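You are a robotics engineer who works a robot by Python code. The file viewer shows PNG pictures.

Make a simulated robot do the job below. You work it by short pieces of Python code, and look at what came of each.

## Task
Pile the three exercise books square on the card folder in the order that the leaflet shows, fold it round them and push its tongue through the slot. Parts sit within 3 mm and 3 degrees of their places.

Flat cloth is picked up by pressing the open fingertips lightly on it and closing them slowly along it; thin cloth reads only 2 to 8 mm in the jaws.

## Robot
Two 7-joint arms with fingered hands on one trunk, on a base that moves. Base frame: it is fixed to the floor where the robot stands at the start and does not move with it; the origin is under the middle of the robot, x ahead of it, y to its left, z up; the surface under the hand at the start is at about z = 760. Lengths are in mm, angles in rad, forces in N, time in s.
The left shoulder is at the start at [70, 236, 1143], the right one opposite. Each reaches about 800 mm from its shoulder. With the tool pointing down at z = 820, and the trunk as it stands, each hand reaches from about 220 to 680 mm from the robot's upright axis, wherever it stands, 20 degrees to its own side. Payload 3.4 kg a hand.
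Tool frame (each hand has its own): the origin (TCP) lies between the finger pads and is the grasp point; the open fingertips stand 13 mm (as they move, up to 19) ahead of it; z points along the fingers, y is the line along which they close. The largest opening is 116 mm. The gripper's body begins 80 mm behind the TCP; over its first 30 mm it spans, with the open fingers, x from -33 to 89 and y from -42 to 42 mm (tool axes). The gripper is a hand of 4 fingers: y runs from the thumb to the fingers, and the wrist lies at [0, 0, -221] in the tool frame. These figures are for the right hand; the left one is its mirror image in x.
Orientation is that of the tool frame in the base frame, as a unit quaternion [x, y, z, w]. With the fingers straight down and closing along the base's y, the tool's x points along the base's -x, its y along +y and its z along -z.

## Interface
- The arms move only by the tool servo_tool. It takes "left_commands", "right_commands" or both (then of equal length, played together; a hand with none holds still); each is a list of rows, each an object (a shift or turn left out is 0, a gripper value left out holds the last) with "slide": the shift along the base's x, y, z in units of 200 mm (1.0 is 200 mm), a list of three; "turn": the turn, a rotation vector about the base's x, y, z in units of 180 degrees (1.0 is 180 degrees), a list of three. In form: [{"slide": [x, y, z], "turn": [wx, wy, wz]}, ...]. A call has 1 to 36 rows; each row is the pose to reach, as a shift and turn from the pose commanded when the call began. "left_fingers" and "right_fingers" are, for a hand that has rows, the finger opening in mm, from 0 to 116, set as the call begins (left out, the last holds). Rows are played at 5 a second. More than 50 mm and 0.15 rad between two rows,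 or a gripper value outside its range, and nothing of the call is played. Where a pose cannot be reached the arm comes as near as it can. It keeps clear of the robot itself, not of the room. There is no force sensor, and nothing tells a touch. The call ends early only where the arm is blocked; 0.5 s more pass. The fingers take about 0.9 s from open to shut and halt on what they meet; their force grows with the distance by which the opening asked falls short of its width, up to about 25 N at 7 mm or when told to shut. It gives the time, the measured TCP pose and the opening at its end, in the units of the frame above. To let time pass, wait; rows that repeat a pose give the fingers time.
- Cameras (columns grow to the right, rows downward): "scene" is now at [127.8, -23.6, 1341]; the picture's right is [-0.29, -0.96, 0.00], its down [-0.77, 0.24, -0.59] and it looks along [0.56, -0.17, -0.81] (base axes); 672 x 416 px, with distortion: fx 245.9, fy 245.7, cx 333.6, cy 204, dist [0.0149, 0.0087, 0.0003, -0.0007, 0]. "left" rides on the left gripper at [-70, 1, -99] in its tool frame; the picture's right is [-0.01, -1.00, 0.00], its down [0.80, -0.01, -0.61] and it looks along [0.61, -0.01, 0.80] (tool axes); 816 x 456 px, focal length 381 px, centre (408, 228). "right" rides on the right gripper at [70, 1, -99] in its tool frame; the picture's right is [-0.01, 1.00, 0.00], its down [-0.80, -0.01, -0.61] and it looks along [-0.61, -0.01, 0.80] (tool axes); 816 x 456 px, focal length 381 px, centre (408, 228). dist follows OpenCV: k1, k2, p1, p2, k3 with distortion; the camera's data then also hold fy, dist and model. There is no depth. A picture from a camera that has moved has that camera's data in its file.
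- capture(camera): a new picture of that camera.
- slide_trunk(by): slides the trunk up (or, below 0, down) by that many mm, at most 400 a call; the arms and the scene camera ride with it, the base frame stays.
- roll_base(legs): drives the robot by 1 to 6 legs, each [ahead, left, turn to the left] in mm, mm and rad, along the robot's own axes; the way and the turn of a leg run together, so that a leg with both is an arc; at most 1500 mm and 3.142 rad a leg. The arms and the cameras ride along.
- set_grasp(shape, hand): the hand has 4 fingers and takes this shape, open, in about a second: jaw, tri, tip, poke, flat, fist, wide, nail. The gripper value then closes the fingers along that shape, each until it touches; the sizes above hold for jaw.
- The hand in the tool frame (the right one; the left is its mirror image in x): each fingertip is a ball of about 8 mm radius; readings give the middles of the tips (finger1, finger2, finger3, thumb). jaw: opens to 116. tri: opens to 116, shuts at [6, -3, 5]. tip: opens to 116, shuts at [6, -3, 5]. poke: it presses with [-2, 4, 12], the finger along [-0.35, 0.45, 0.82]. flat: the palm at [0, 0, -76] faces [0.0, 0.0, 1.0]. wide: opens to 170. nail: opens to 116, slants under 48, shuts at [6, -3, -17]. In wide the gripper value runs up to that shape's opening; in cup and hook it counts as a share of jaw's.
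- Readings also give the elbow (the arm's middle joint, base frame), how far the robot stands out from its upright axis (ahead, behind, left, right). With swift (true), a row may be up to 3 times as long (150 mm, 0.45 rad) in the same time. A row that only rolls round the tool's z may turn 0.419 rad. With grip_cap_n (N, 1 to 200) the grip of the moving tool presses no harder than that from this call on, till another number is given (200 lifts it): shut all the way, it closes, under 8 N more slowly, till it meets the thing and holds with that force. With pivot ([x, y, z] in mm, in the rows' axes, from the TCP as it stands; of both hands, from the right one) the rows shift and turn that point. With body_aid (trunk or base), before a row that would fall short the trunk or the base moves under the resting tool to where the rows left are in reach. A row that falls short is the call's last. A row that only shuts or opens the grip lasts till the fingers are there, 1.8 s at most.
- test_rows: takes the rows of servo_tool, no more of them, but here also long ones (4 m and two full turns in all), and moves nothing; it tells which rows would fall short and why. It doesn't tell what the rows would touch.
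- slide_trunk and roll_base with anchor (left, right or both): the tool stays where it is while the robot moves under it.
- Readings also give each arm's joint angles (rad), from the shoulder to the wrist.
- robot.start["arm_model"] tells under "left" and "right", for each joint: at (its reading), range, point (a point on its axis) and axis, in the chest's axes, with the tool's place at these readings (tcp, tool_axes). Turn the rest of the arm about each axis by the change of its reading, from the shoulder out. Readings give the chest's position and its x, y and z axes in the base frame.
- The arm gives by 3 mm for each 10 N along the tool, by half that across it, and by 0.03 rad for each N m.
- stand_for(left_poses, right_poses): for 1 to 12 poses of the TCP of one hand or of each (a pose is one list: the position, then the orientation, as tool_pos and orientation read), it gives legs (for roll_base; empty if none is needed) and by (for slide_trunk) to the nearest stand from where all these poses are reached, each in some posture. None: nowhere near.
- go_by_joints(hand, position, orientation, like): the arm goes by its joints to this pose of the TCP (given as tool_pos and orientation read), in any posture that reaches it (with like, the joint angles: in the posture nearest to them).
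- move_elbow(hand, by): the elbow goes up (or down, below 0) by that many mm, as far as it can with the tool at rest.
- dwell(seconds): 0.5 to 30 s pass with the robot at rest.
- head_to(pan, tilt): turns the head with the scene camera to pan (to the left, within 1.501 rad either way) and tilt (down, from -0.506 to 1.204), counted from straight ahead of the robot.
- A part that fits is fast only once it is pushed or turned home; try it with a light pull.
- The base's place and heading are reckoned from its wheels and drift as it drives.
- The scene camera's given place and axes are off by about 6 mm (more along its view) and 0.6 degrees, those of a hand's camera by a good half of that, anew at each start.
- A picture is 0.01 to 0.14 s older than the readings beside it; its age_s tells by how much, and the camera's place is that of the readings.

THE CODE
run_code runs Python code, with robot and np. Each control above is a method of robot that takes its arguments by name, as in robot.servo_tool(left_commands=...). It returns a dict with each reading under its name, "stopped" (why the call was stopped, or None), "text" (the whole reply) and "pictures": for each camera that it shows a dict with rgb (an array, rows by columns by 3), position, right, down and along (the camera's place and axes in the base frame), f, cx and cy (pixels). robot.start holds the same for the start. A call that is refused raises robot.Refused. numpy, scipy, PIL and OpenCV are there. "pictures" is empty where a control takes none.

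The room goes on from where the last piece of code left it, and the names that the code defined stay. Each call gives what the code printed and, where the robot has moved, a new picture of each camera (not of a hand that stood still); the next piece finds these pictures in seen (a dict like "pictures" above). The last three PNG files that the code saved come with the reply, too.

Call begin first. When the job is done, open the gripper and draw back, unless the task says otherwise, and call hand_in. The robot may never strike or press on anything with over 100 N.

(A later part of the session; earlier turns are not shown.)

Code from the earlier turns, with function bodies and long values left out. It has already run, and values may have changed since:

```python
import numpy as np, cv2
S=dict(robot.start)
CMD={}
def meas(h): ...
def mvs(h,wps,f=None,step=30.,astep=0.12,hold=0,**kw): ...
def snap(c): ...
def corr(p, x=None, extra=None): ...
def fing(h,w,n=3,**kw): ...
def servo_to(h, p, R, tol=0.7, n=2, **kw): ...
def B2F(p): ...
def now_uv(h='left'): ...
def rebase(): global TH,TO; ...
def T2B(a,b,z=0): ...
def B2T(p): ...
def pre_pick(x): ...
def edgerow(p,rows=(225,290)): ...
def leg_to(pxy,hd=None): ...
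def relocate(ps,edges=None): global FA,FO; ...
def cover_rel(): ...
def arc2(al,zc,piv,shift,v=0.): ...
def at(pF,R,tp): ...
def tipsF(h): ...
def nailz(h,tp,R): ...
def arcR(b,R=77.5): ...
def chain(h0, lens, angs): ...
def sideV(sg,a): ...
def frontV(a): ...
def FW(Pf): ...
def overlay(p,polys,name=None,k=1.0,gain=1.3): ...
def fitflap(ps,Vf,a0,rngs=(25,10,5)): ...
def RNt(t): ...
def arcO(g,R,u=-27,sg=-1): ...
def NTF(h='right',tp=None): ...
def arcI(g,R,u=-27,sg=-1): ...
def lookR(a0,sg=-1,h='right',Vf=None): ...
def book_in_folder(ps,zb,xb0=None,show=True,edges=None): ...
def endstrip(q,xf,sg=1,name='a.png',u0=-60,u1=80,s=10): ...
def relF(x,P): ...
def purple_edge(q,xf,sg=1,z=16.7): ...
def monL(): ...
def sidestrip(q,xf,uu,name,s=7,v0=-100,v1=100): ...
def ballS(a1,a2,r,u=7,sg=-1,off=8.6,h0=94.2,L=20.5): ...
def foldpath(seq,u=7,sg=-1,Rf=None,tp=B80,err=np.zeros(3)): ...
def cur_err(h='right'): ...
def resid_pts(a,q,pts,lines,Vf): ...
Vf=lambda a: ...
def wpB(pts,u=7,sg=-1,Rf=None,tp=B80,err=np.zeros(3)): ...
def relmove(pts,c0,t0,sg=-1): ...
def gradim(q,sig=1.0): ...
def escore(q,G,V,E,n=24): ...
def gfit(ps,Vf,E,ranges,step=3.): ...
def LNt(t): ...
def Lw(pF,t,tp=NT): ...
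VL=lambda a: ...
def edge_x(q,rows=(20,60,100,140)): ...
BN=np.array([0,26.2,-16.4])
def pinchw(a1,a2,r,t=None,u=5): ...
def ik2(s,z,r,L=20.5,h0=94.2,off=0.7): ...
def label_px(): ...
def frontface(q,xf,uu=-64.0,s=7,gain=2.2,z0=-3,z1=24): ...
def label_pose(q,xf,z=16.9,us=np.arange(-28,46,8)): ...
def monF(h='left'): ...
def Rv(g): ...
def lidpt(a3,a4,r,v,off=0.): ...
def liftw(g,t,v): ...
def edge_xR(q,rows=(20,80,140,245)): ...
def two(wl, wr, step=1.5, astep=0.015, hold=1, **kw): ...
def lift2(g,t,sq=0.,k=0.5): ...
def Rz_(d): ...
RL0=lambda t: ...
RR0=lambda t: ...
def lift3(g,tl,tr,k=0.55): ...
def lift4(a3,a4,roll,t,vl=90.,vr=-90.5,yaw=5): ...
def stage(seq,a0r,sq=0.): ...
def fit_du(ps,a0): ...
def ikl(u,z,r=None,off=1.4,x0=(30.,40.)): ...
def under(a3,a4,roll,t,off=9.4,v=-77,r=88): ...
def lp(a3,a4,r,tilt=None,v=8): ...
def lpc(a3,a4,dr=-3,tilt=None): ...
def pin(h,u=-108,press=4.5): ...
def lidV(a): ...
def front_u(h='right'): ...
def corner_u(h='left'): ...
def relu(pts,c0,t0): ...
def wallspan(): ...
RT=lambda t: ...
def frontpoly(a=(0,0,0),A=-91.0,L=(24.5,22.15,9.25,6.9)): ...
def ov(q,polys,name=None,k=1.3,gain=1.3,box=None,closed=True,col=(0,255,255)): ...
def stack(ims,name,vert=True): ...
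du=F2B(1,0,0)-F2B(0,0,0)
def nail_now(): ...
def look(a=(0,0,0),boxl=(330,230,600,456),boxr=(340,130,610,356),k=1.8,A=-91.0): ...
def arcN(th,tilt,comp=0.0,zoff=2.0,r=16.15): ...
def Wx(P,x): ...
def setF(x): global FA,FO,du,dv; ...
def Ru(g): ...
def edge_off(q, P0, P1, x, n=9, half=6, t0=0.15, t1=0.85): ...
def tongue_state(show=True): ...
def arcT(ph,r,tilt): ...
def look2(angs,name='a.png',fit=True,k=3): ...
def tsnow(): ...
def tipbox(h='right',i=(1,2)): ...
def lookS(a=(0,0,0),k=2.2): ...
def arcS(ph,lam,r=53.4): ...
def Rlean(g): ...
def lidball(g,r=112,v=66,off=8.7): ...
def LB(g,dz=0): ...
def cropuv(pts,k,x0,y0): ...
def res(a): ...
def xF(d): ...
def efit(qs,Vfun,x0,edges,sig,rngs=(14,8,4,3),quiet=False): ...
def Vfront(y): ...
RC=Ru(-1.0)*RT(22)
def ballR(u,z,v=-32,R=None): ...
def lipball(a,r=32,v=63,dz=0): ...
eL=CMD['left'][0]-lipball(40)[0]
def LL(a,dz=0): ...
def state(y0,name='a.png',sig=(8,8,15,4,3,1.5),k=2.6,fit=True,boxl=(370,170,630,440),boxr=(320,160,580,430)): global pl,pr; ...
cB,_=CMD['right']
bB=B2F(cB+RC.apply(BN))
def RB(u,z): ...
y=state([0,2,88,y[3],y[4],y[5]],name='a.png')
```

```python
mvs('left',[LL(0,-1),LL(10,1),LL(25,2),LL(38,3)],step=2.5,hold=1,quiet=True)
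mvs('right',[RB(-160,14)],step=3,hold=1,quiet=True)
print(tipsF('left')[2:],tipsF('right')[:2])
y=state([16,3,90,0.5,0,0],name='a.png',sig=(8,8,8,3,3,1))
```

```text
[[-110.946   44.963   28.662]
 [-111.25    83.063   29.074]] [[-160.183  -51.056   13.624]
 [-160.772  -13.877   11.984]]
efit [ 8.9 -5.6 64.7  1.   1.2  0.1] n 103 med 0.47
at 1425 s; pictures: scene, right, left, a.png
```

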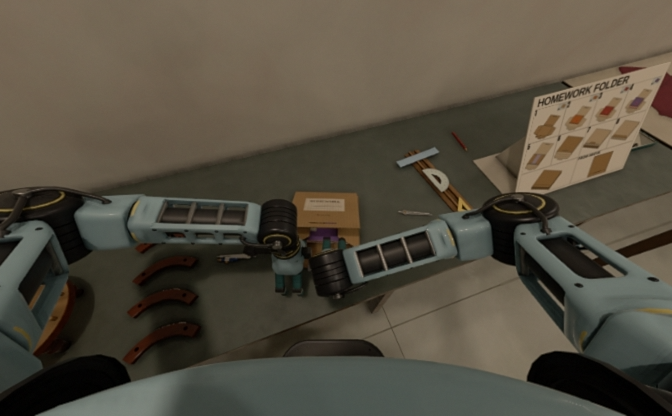

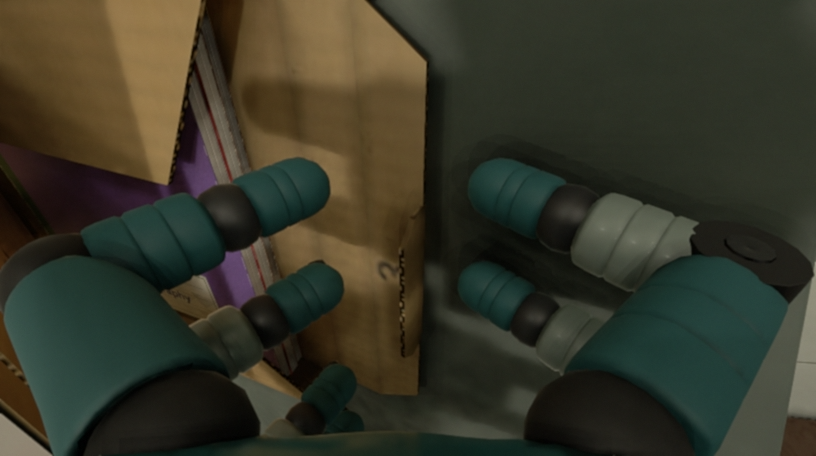

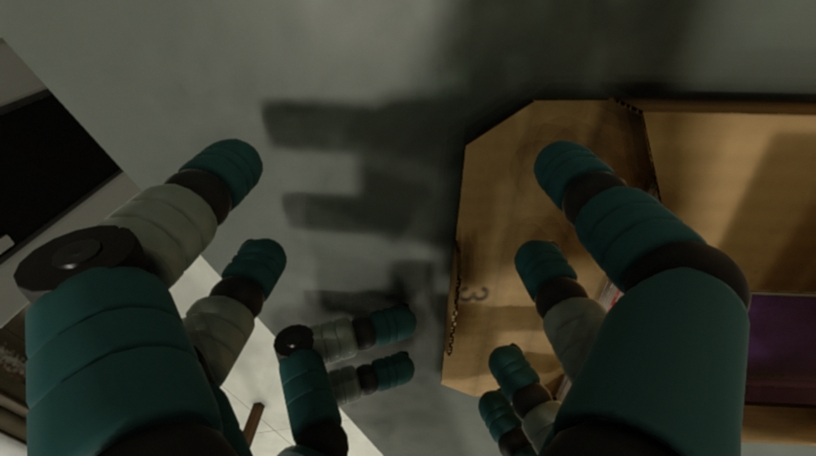

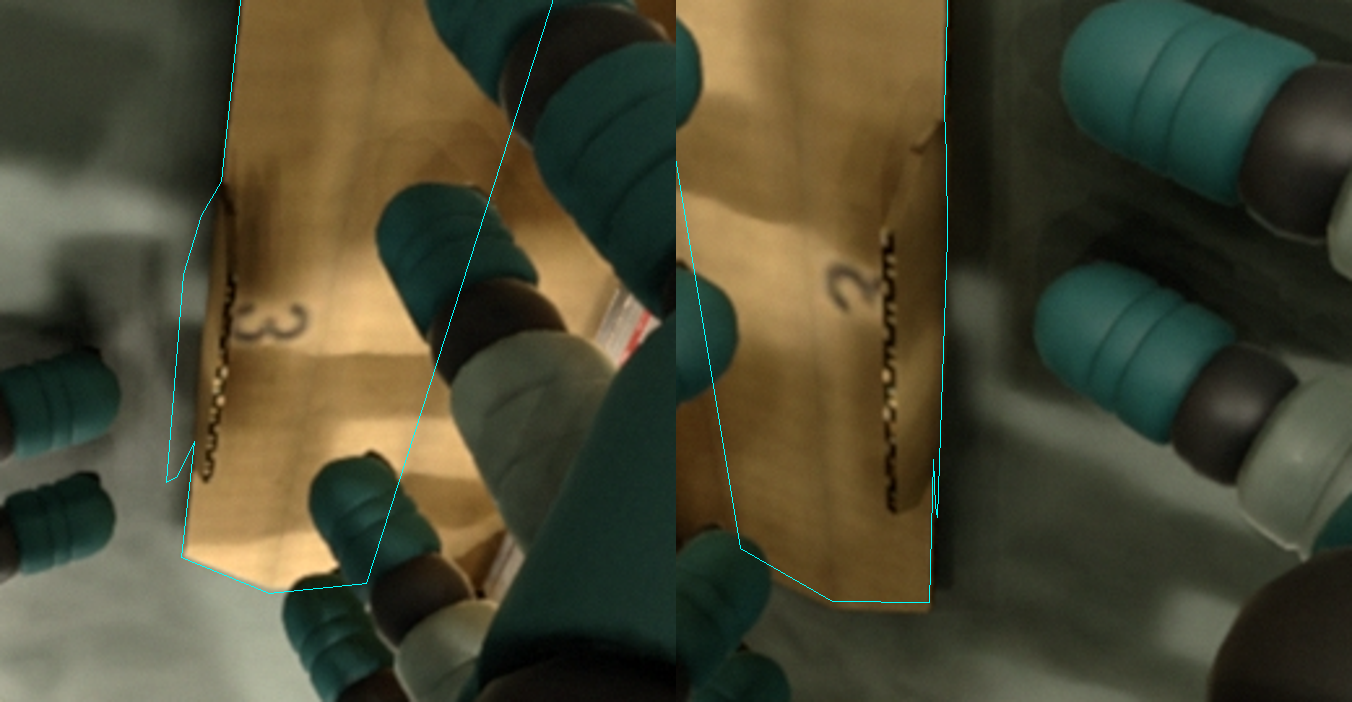

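```python
setF(xF([0.8,0.6,0.0]))
BI116=np.array([0,-66,5.0])
RL2=RT(-2)
p,_=at((-92,58,29),RL2,BI116)
mvs('left',[(p+eL*np.array([1,1,0])*0.7,RL2)],step=4,hold=0,quiet=True)
fing('left',116)
p,_=at((-90,58,20),RL2,BI116)
mvs('left',[(p+eL*np.array([1,1,0])*0.7,RL2)],step=3,hold=1,quiet=True); servo_to('left',p,RL2,n=1)
print(tipsF('left'))
fing('right',22)
pl=corr(snap('left')); pr=corr(snap('right'))
ELIP=[(0,1),(1,2),(9,10),(10,11),(2,3),(8,9)]
y=efit([pl,pr],Vfront,[7,-2,92,0,0,0],ELIP,(4,4,1,2,2,1))
stack([ov(pl,[Vfront(y)],k=1.25),ov(pr,[Vfront(y)],k=1.25)],'a.png')
```

```text
116 -> 115.4 [[-19.7, 66.0, 4.2], [19.7, 66.8, 4.7], [18.9, -66.1, 5.6], [-19.4, -66.2, 4.5]] [462.8, 218.0, 798.1]
left at [462.9 214.6 788.1] err [-1.3 -1.7 -0.2] [ 0.01 -0.13  0.04] w 115.4
[[-221.975   75.505   25.113]
 [-222.766   36.105   24.584]
 [ -89.969   36.998   19.29 ]
 [ -89.857   75.297   20.44 ]]
22 -> 21.9 [[19.2, 19.6, -18.1], [-19.0, 19.2, -16.6], [-19.0, -17.6, -18.0], [18.6, -20.0, -17.0]] [431.5, 127.6, 769.1]
efit [12.5 -9.2 92.  -0.6  0.4  0.2] n 92 med 0.31
at 1431 s; pictures: scene, right, left, a.png
```

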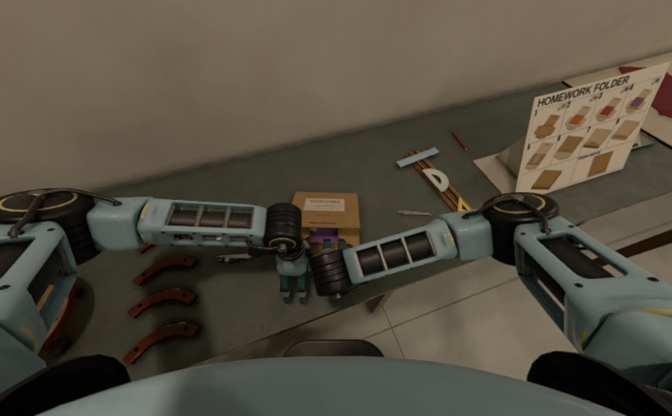

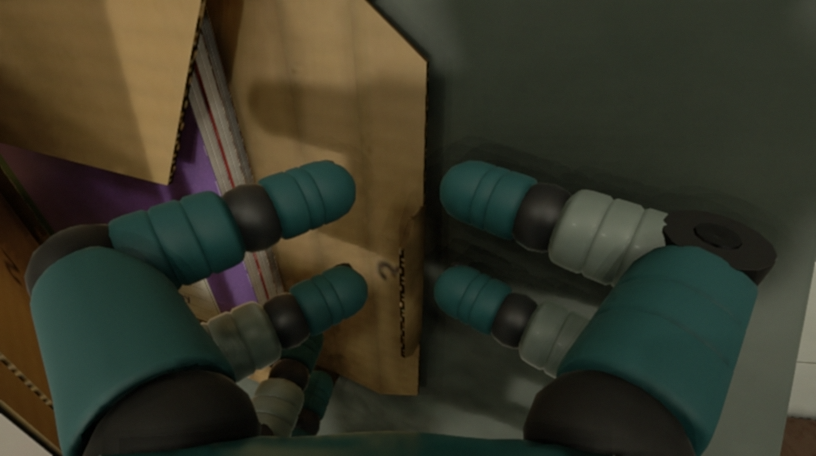

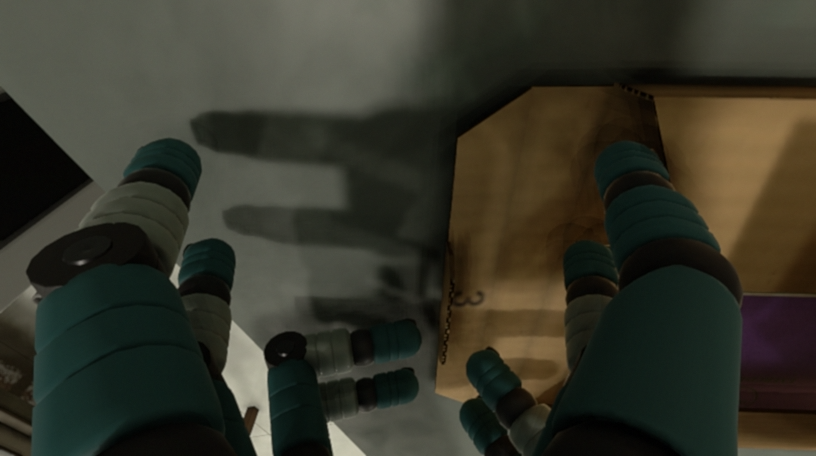

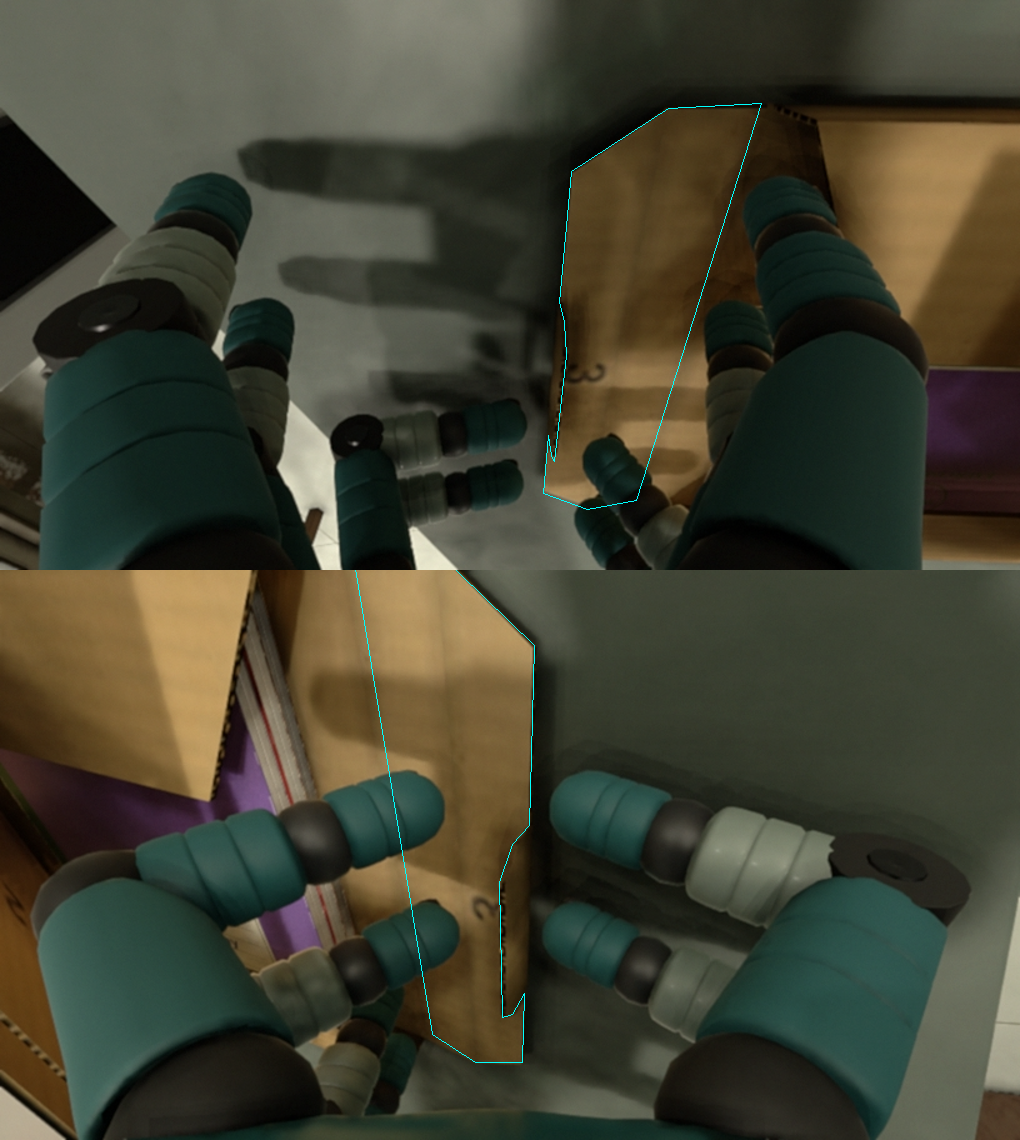

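```python
p,R=CMD['left']; z=tipsF('left')[2:,2].mean()
mvs('left',[(p+np.array([0,0,9-z-6.0]),R)],step=2.5,hold=1,quiet=True)
print(tipsF('left')[2:])
BN22=np.array([-19,19.2,-17.2])
RD=Rz_(3)*RC
print('other finger rel',(RD.apply([38,0,0]))@du)
if (RD.apply([38,0,0]))@du>0: RD=Rz_(-3)*RC
print('other finger rel',(RD.apply([38,0,0]))@du)
def B22(u,z,v=-13): return at((u,v,z),RD,BN22)
mvs('right',[B22(-152,9.5)],step=3,hold=1,quiet=True); servo_to('right',*B22(-152,9.5),n=1)
eR=CMD['right'][0]-B22(-152,9.5)[0]; print(tipsF('right'),eR)
def RB2(u,z): p,R=B22(u,z); return (p+eR,R)
mvs('right',[RB2(-143,9.0),RB2(-141.5,13),RB2(-140,18)],step=0.8,hold=1,quiet=True)
print(tipsF('right')[:2])
y=state([20,-6,92,0,0,0],name='a.png',sig=(8,6,5,2,2,1),boxl=(340,170,600,440))
```

```text
[[-89.173  37.221   5.625]
 [-90.341  75.419   6.634]]
other finger rel 1.9884634384856241
other finger rel -1.9884634384862565
right at [433.5 126.  761.8] err [-0.2 -0.  -0.3] [-0.06  0.22  0.07] w 21.9
[[-154.815  -51.245   10.692]
 [-151.939  -13.176    8.66 ]
 [-116.526  -15.187   23.118]
 [-117.658  -52.259   24.405]] [0.914 0.032 1.478]
[[-143.08   -52.331   19.615]
 [-140.336  -14.245   17.732]]
efit [ 19.8  -7.2 100.9  -0.4  -0.5   0.1] n 97 med 0.76
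at 1440 s; pictures: scene, right, left, a.png
```

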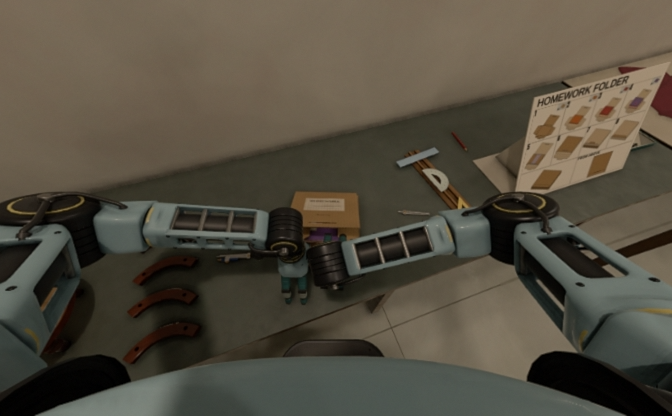

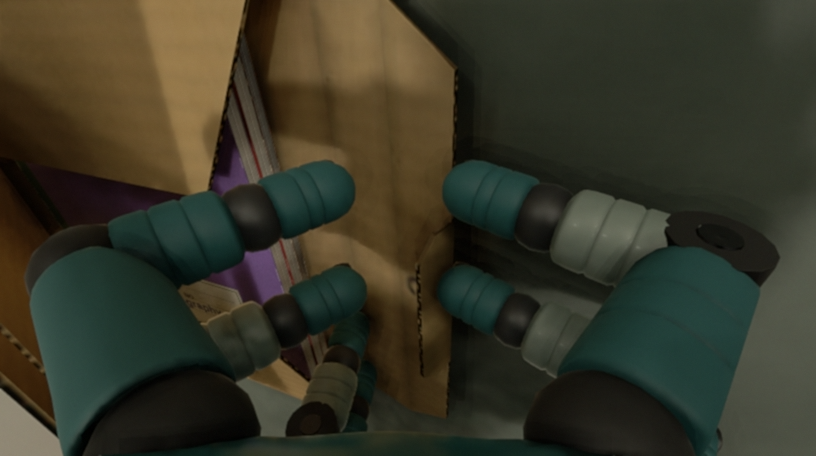

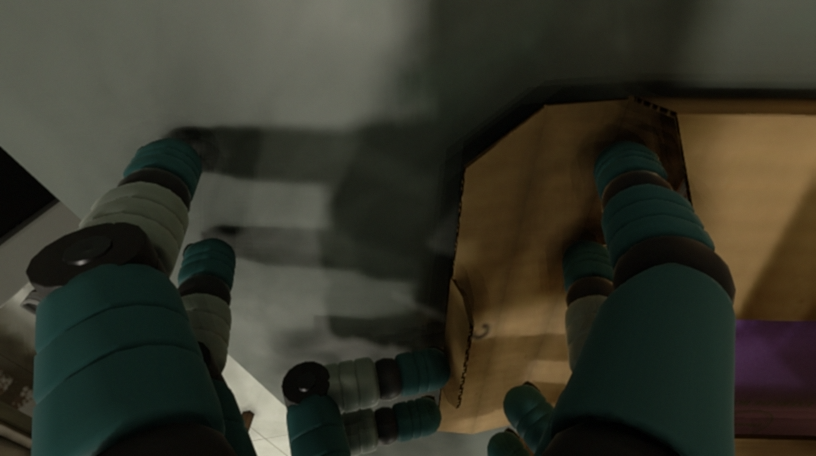

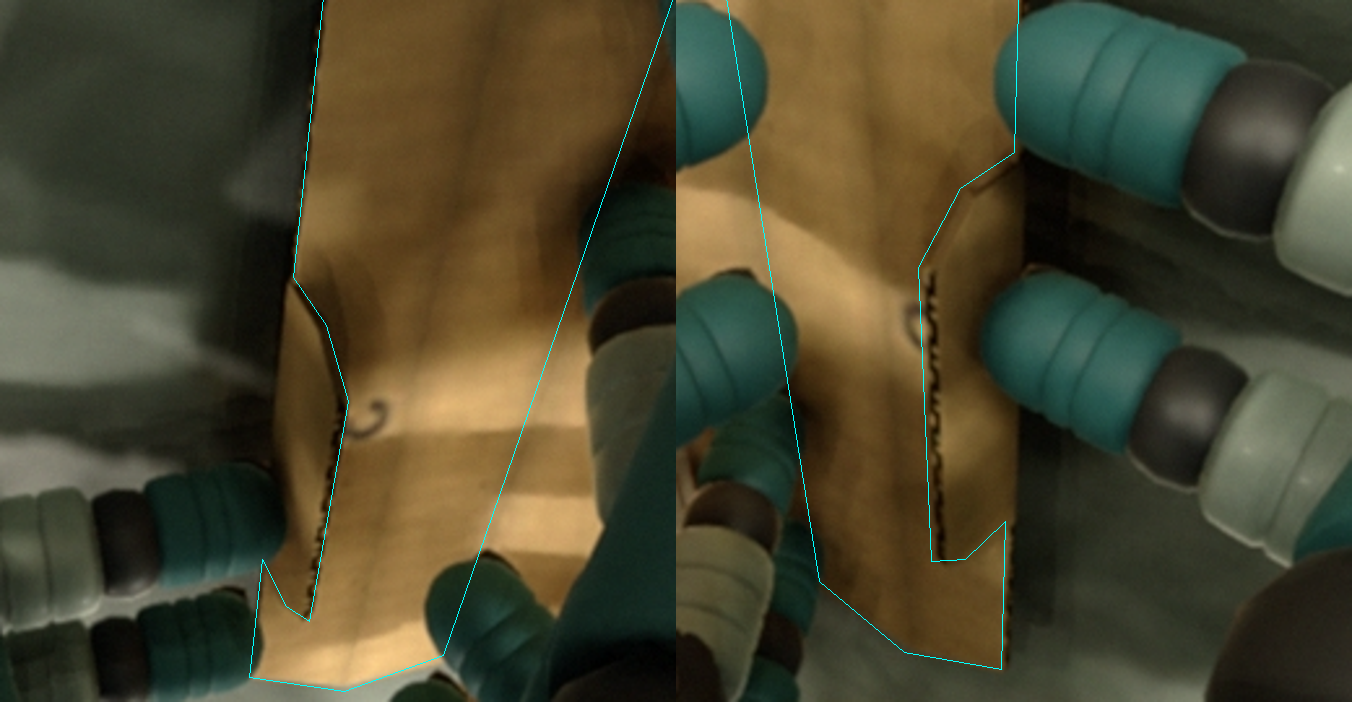

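```python
mvs('right',[RB2(-137,25),RB2(-133,31)],step=0.8,hold=1,quiet=True)
print(tipsF('right'))
y=state([35,-5,97,0,0,0],name='a.png',sig=(8,6,5,2,2,1),boxl=(370,186,630,456),boxr=(300,186,560,456))
```

```text
[[-136.452  -52.195   32.415]
 [-133.709  -14.108   30.532]
 [ -98.293  -16.052   44.993]
 [ -99.296  -53.132   46.136]]
efit [25.8  7.6 89.9  3.4 -0.   0.9] n 81 med 0.78
at 1445 s; pictures: scene, right, a.png
```

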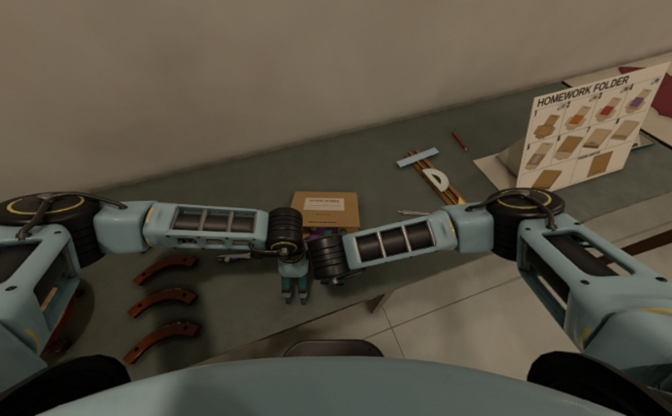

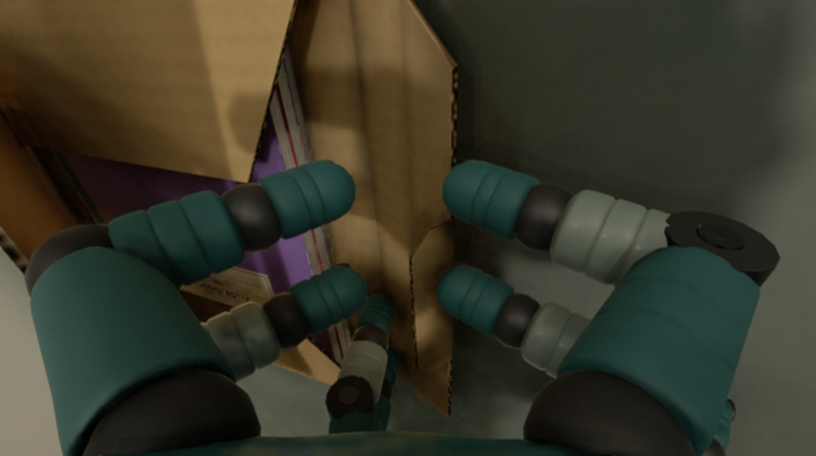

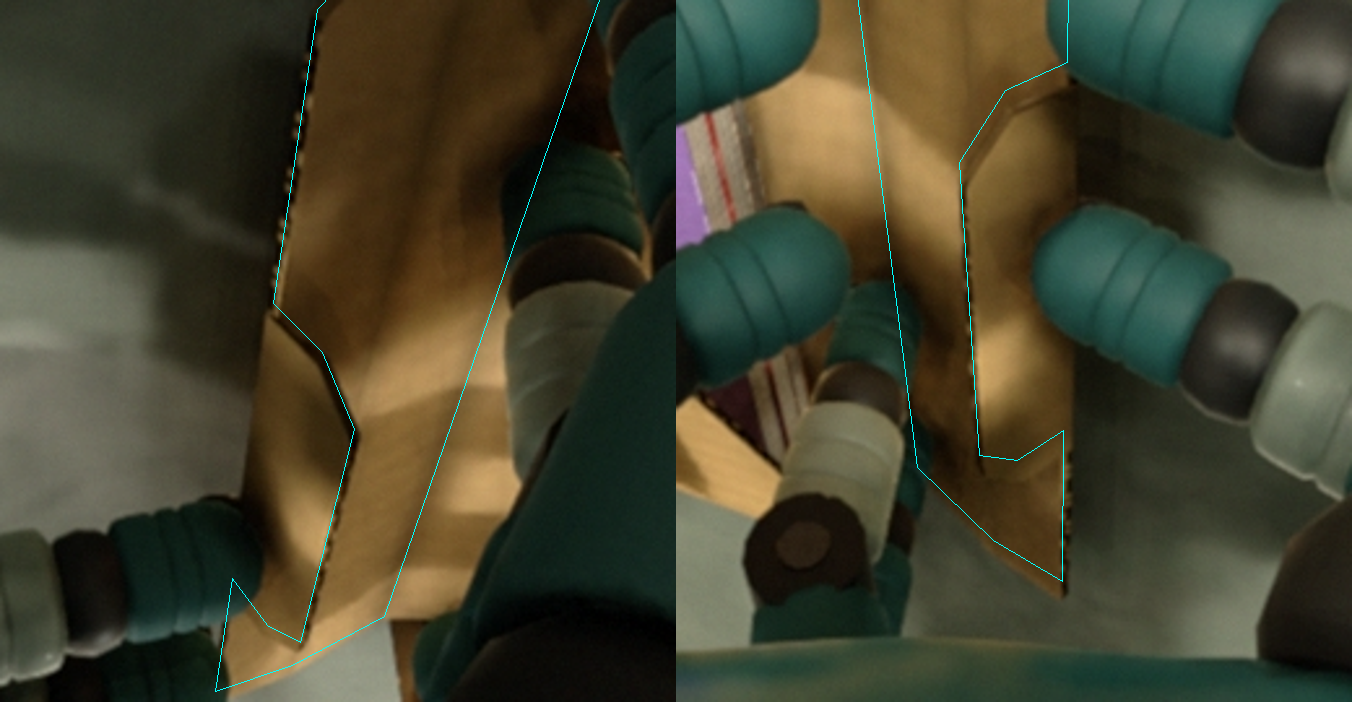

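```python
robot.dwell(seconds=12)
mvs('right',[RB2(-139,26),RB2(-147,20),RB2(-152,11)],step=1.5,hold=1,quiet=True)
print(tipsF('right'))
pl=corr(snap('left')); pr=corr(snap('right'))
y=efit([pl,pr],Vfront,[22,0,92,2,0,0.5],ELIP,(8,6,1,3,2,1))
print(frontpoly(y[:3])[1].round(1))
stack([ov(pl,[Vfront(y)],k=1.25),ov(pr,[Vfront(y)],k=1.25)],'a.png')
```

```text
[[-154.977  -51.899   13.064]
 [-152.534  -13.865   13.232]
 [-116.697  -15.855   25.558]
 [-117.809  -52.931   26.747]]
efit [13.8  4.6 92.   1.8 -0.1  0.8] n 96 med 0.55
[[ -91.     0. ]
 [-114.8    5.8]
 [-135.8   12.8]
 [-132.6   21.5]
 [-130.2   28. ]]
at 1461 s; pictures: scene, right, a.png
```

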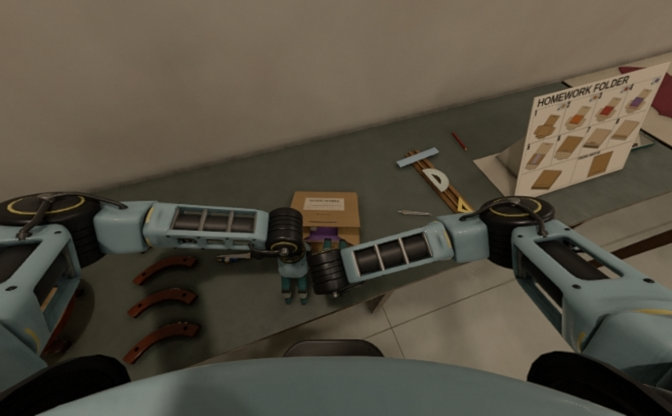

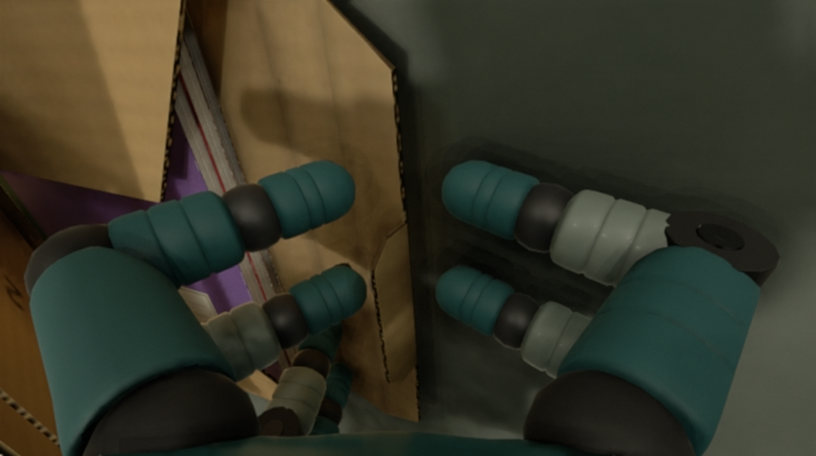

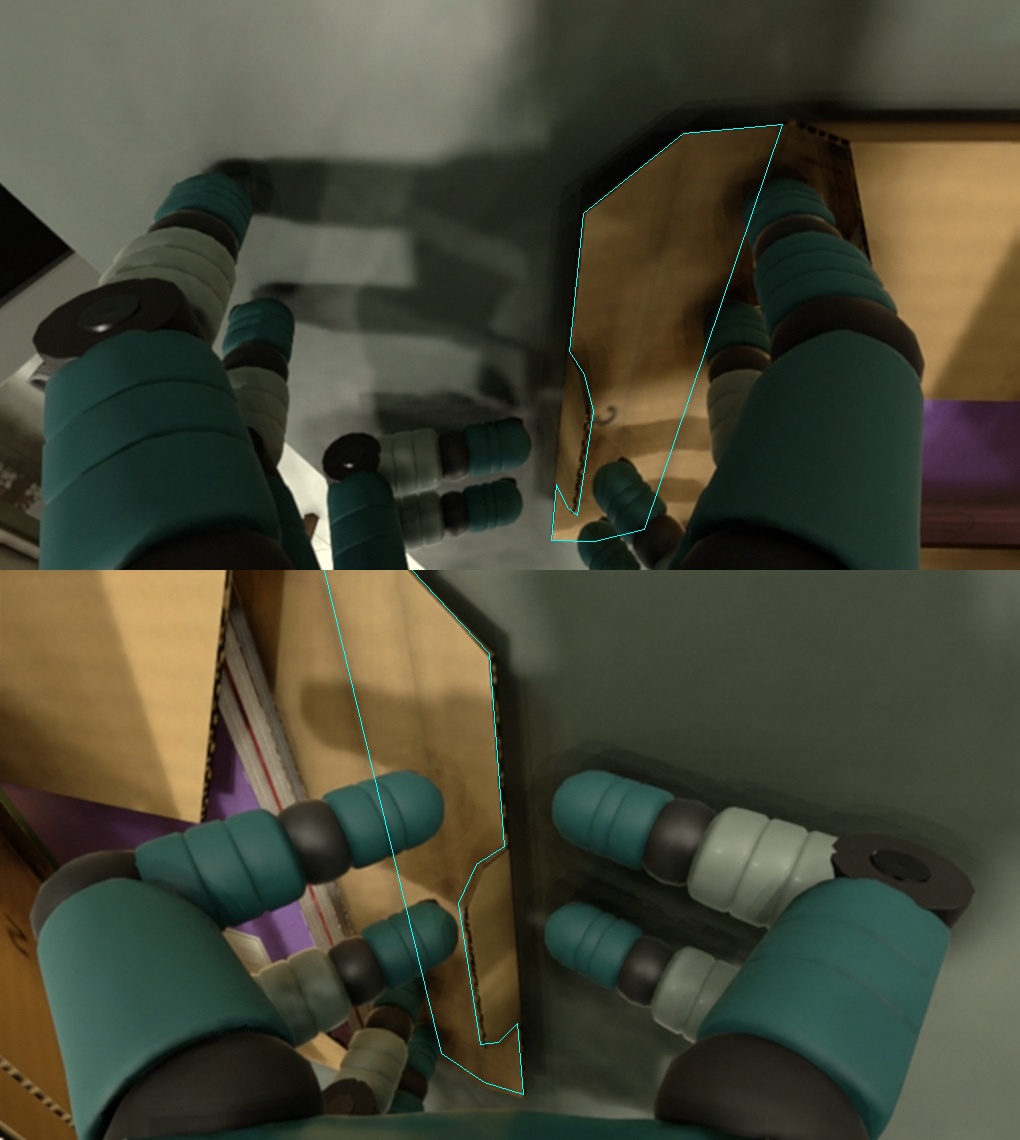

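```python
setF(xF([1.8,-0.1,0.7]))
RD=RT(22)
mvs('right',[RB2(-150,9)],step=2,astep=0.02,hold=1,quiet=True)
servo_to('right',*B22(-150,9),n=1); eR=CMD['right'][0]-B22(-150,9)[0]
mvs('right',[RB2(-147,7.6),RB2(-134,7.6)],step=1.0,hold=1,quiet=True)
print(tipsF('right'))
pl=corr(snap('left')); pr=corr(snap('right'))
y=efit([pl,pr],Vfront,[18,5,92,0,0,0],ELIP,(8,6,1,3,2,1))
print(frontpoly(y[:3])[1].round(1))
stack([ov(pl,[Vfront(y)],k=1.25),ov(pr,[Vfront(y)],k=1.25)],'a.png')
```

```text
right at [436.3 123.7 761.1] err [-1.6  0.9 -0.1] [-0.13  0.37  0.25] w 22.1
[[-136.     -52.046    7.905]
 [-136.4    -13.849    7.312]
 [-100.615  -14.459   20.981]
 [ -99.717  -51.554   21.66 ]]
efit [17.   4.2 92.   0.2 -0.5 -0.1] n 82 med 0.82
[[ -91.     0. ]
 [-114.4    7.2]
 [-135.1   15.2]
 [-131.4   23.7]
 [-128.7   30. ]]
at 1468 s; pictures: scene, right, a.png
```

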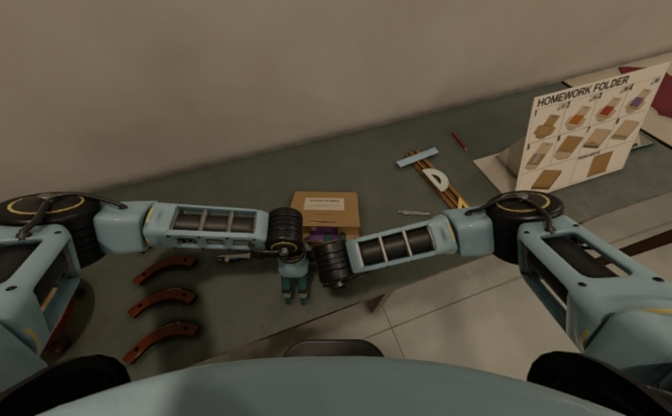

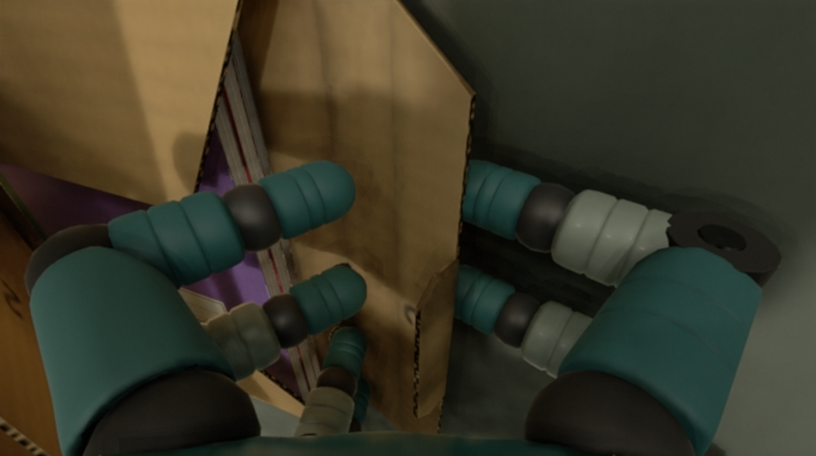

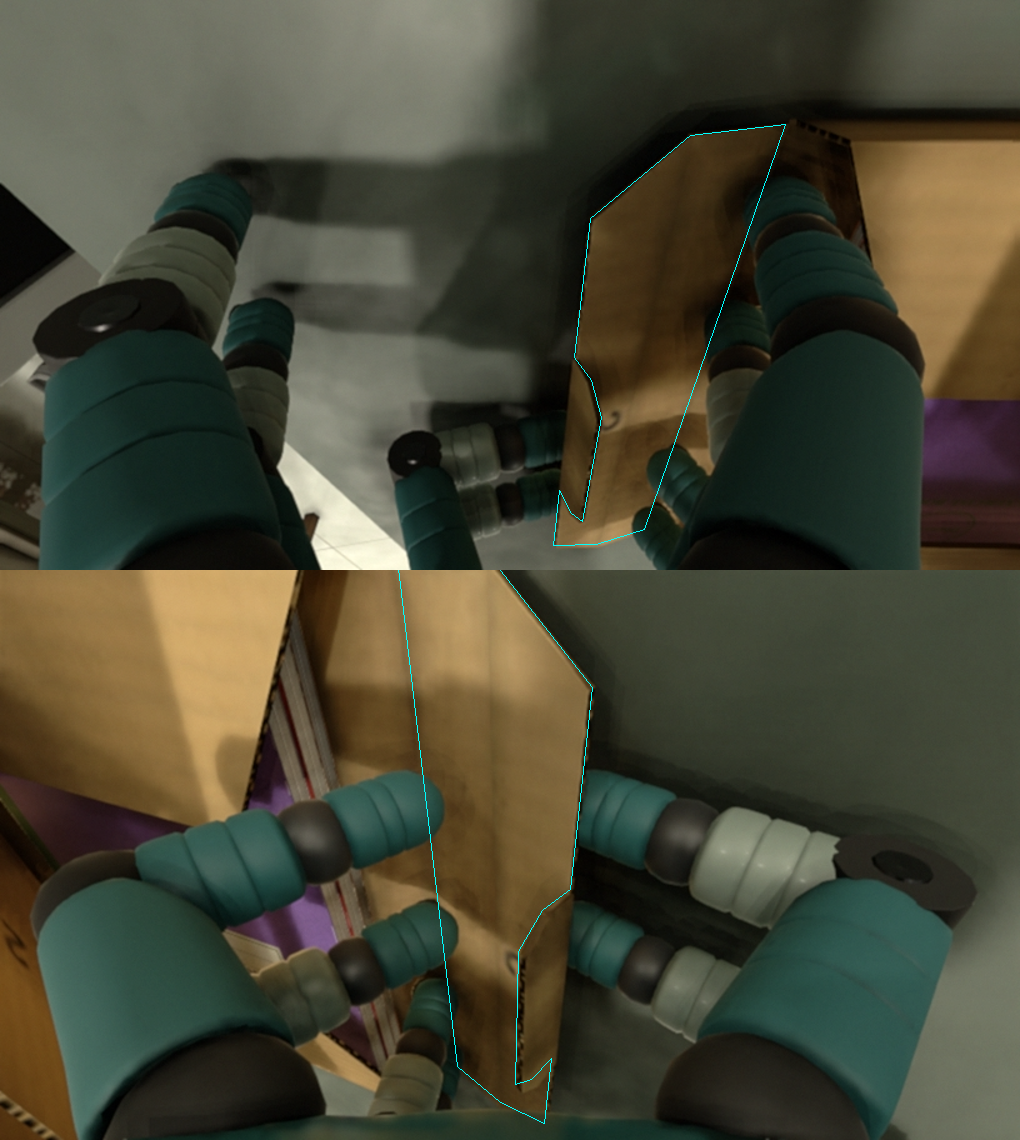

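```python
p,R=CMD['left']
mvs('left',[(p+np.array([0,0,17]),R)],step=3,hold=0,quiet=True)
fing('left',84)
BI84=np.array([0,-50,5.0])
RL=RT(-3)
p,_=at((-102,66,20),RL,BI84)
mvs('left',[(p+eL*np.array([1,1,0])*0.7,RL)],step=3,hold=1,quiet=True); servo_to('left',p,RL,n=1)
print(tipsF('left'))
cL,_=CMD['left']; t=tipsF('left')[2:].mean(0)
def LP(u,z): return (cL+du*(u-t[0])+np.array([0,0,z-t[2]]),RL)
tL=t.copy()
def LP(u,z): return (cL+du*(u-tL[0])+np.array([0,0,z-tL[2]]),RL)
mvs('left',[LP(-101,12),LP(-102.5,7),LP(-103,1.5)],step=1.0,hold=1,quiet=True)
print(tipsF('left')[2:],tipsF('right')[:2])
y=state([2,36,92,0,0,0],name='a.png',sig=(5,8,3,2,2,1),boxl=(370,186,630,456),boxr=(300,186,560,456))
```

```text
84 -> 84.2 [[-18.8, 50.6, 5.0], [19.1, 50.2, 5.1], [18.7, -49.9, 5.1], [-19.3, -50.4, 5.3]] [462.6, 214.6, 789.6]
left at [472.1 216.5 788.1] err [ 0.2 -1.8 -0.5] [-0.15  0.02  0.27] w 84.3
[[-201.324   83.193   24.645]
 [-200.754   45.295   24.615]
 [-100.788   46.145   19.503]
 [-100.475   84.147   19.188]]
[[-102.646   46.938   10.137]
 [-102.464   84.342   10.85 ]] [[-134.623  -50.494    7.713]
 [-133.939  -12.197    6.545]]
efit [16.   8.4 87.6 -0.2  1.6  1.1] n 79 med 0.53
at 1479 s; pictures: scene, left, a.png
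```

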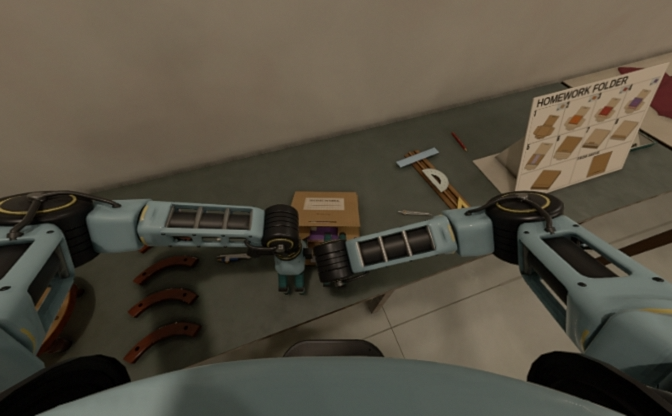

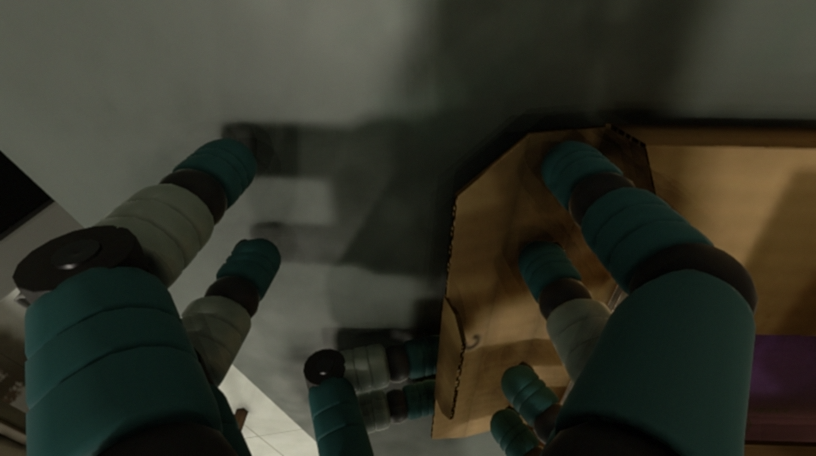

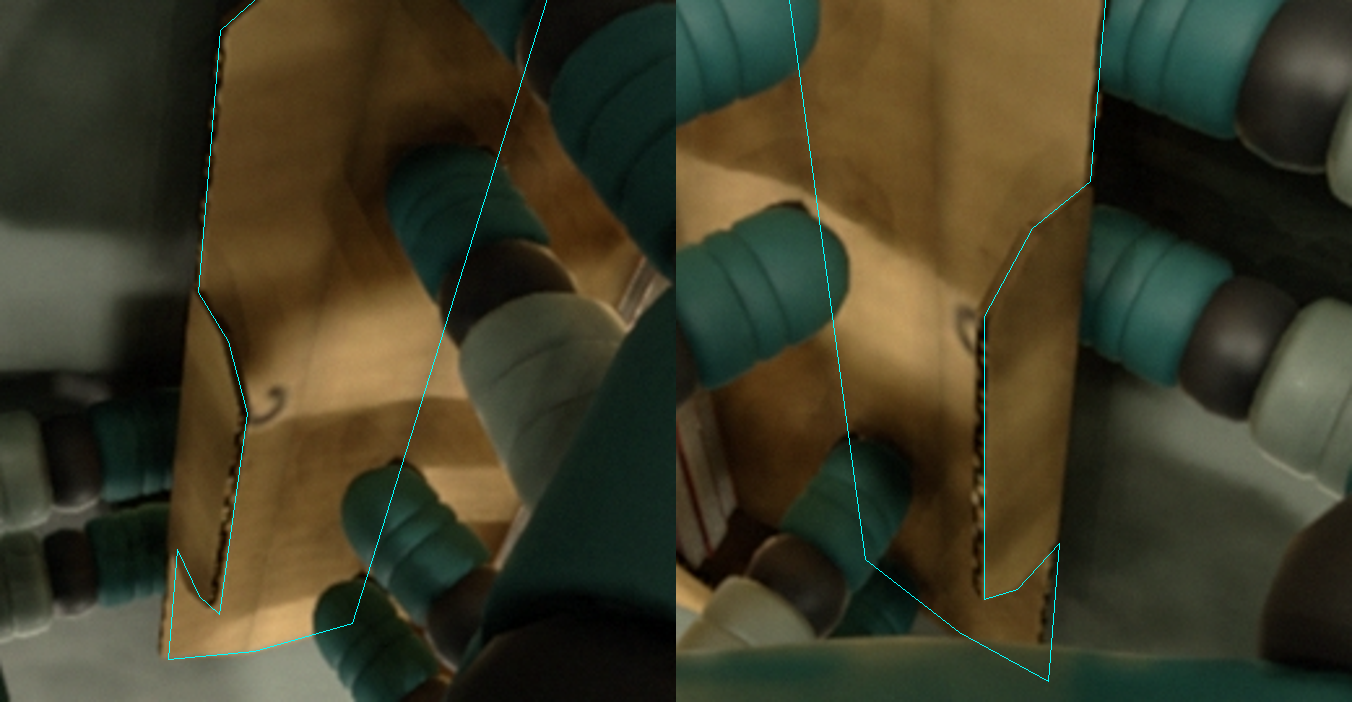

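```python
def Vfront7(y):
    V=frontpoly(y[:3])[0].copy()
    r=np.radians(y[6]); dvv=94.2-V[:,1]
    V[:,1],V[:,2]=94.2-dvv*np.cos(r)+V[:,2]*np.sin(r), V[:,2]*np.cos(r)+dvv*np.sin(r)
    return Wx(V,xF(y[3:6]))
y7=efit([pl,pr],Vfront7,[12,12,92,0,1,0.5,1],ELIP,(8,8,1,3,3,1.5,3))
stack([ov(pl,[Vfront7(y7)],k=1.25),ov(pr,[Vfront7(y7)],k=1.25)],'a.png')
print(S['left_fingertips'],meas('left')[0]-CMD['left'][0])
```

```text
efit [15.2  9.  92.  -0.1  1.4  1.   0.1] n 66 med 0.62
[[-18.8, 50.6, 5.0], [19.1, 50.2, 5.1], [18.5, -50.1, 4.5], [-18.9, -50.5, 3.7]] [-0.475 -3.674  7.026]
at 1479 s; pictures: a.png
```

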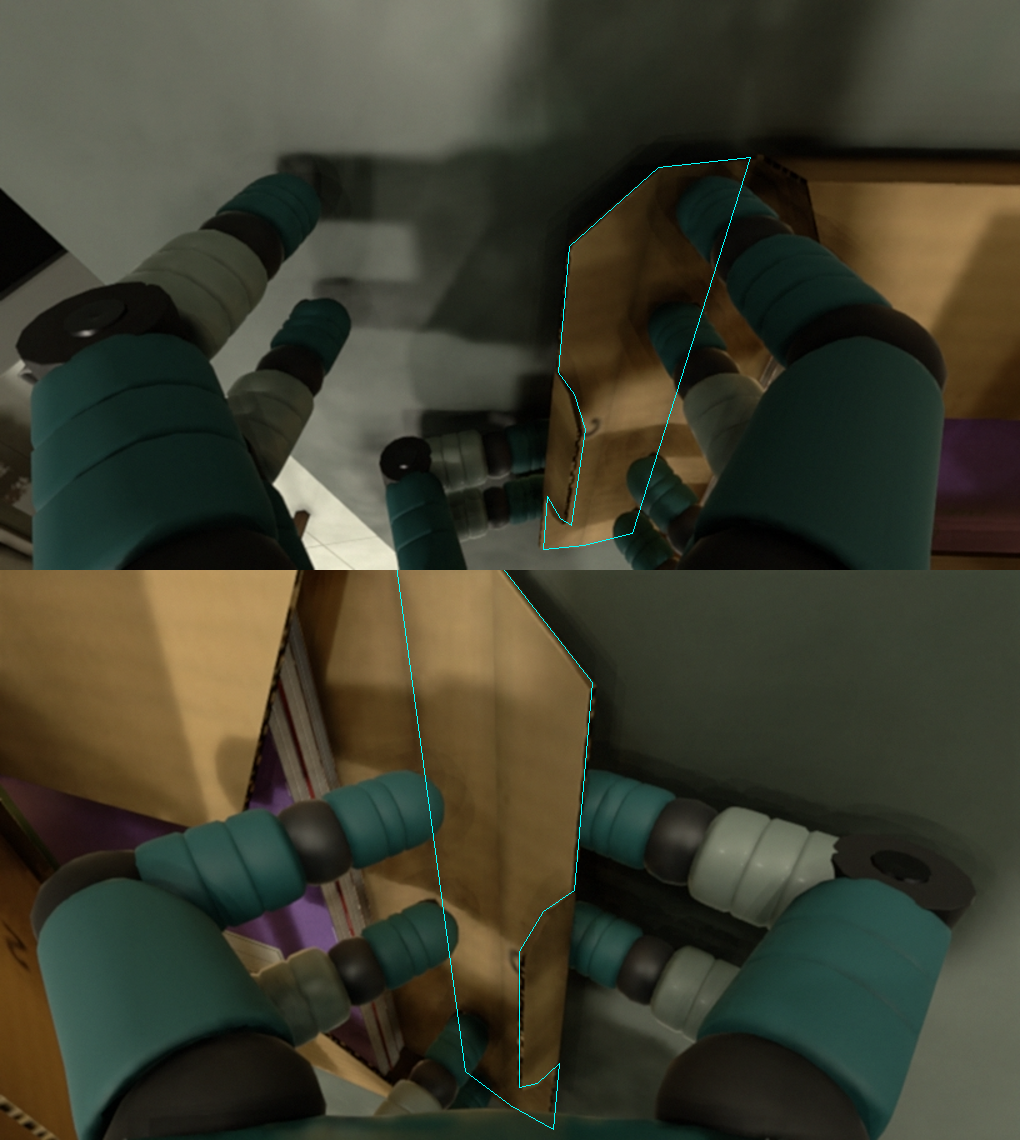

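```python
def lipb(phi,r=18.5,Bp=(-114.6,5.5),ex=3.0):
    t=np.radians(phi); o=8.7-ex
    return (Bp[0]-r*np.cos(t)-o*np.sin(t), Bp[1]+r*np.sin(t)-o*np.cos(t))
for ph in (35,50,65,75): print(ph,np.round(lipb(ph),1))
mvs('right',[RB2(*lipb(35,19)),RB2(*lipb(50))],step=0.8,hold=1,quiet=True)
print(tipsF('left')[2:],tipsF('right')[:2])
y=state([14,35,92,0,1.4,1],name='a.png',sig=(5,8,3,2,2,1),boxl=(370,186,630,456),boxr=(300,186,560,456))
mvs('right',[RB2(*lipb(62)),RB2(*lipb(75))],step=0.8,hold=1,quiet=True)
print(tipsF('left')[2:],tipsF('right')[:2])
y=state([y[0],y[1]+25,92,y[3],y[4],y[5]],name='b.png',sig=(5,8,3,2,2,1),boxl=(370,186,630,456),boxr=(300,186,560,456))
```

```text
35 [-133.    11.4]
50 [-130.9   16. ]
65 [-127.6   19.9]
75 [-124.9   21.9]
[[-101.886   45.582   10.239]
 [-101.791   83.193   11.683]] [[-130.968  -50.075   13.752]
 [-130.326  -11.775   12.645]]
efit [17.1 17.2 86.8  2.  -0.3  1. ] n 78 med 0.79
[[-100.759   45.44    10.373]
 [-100.911   83.544   11.519]] [[-127.068  -52.064   19.492]
 [-128.312  -14.675   18.24 ]]
efit [26.1 22.5 90.4  2.7  4.8  3.1] n 76 med 0.95
at 1485 s; pictures: scene, right, a.png, b.png
```

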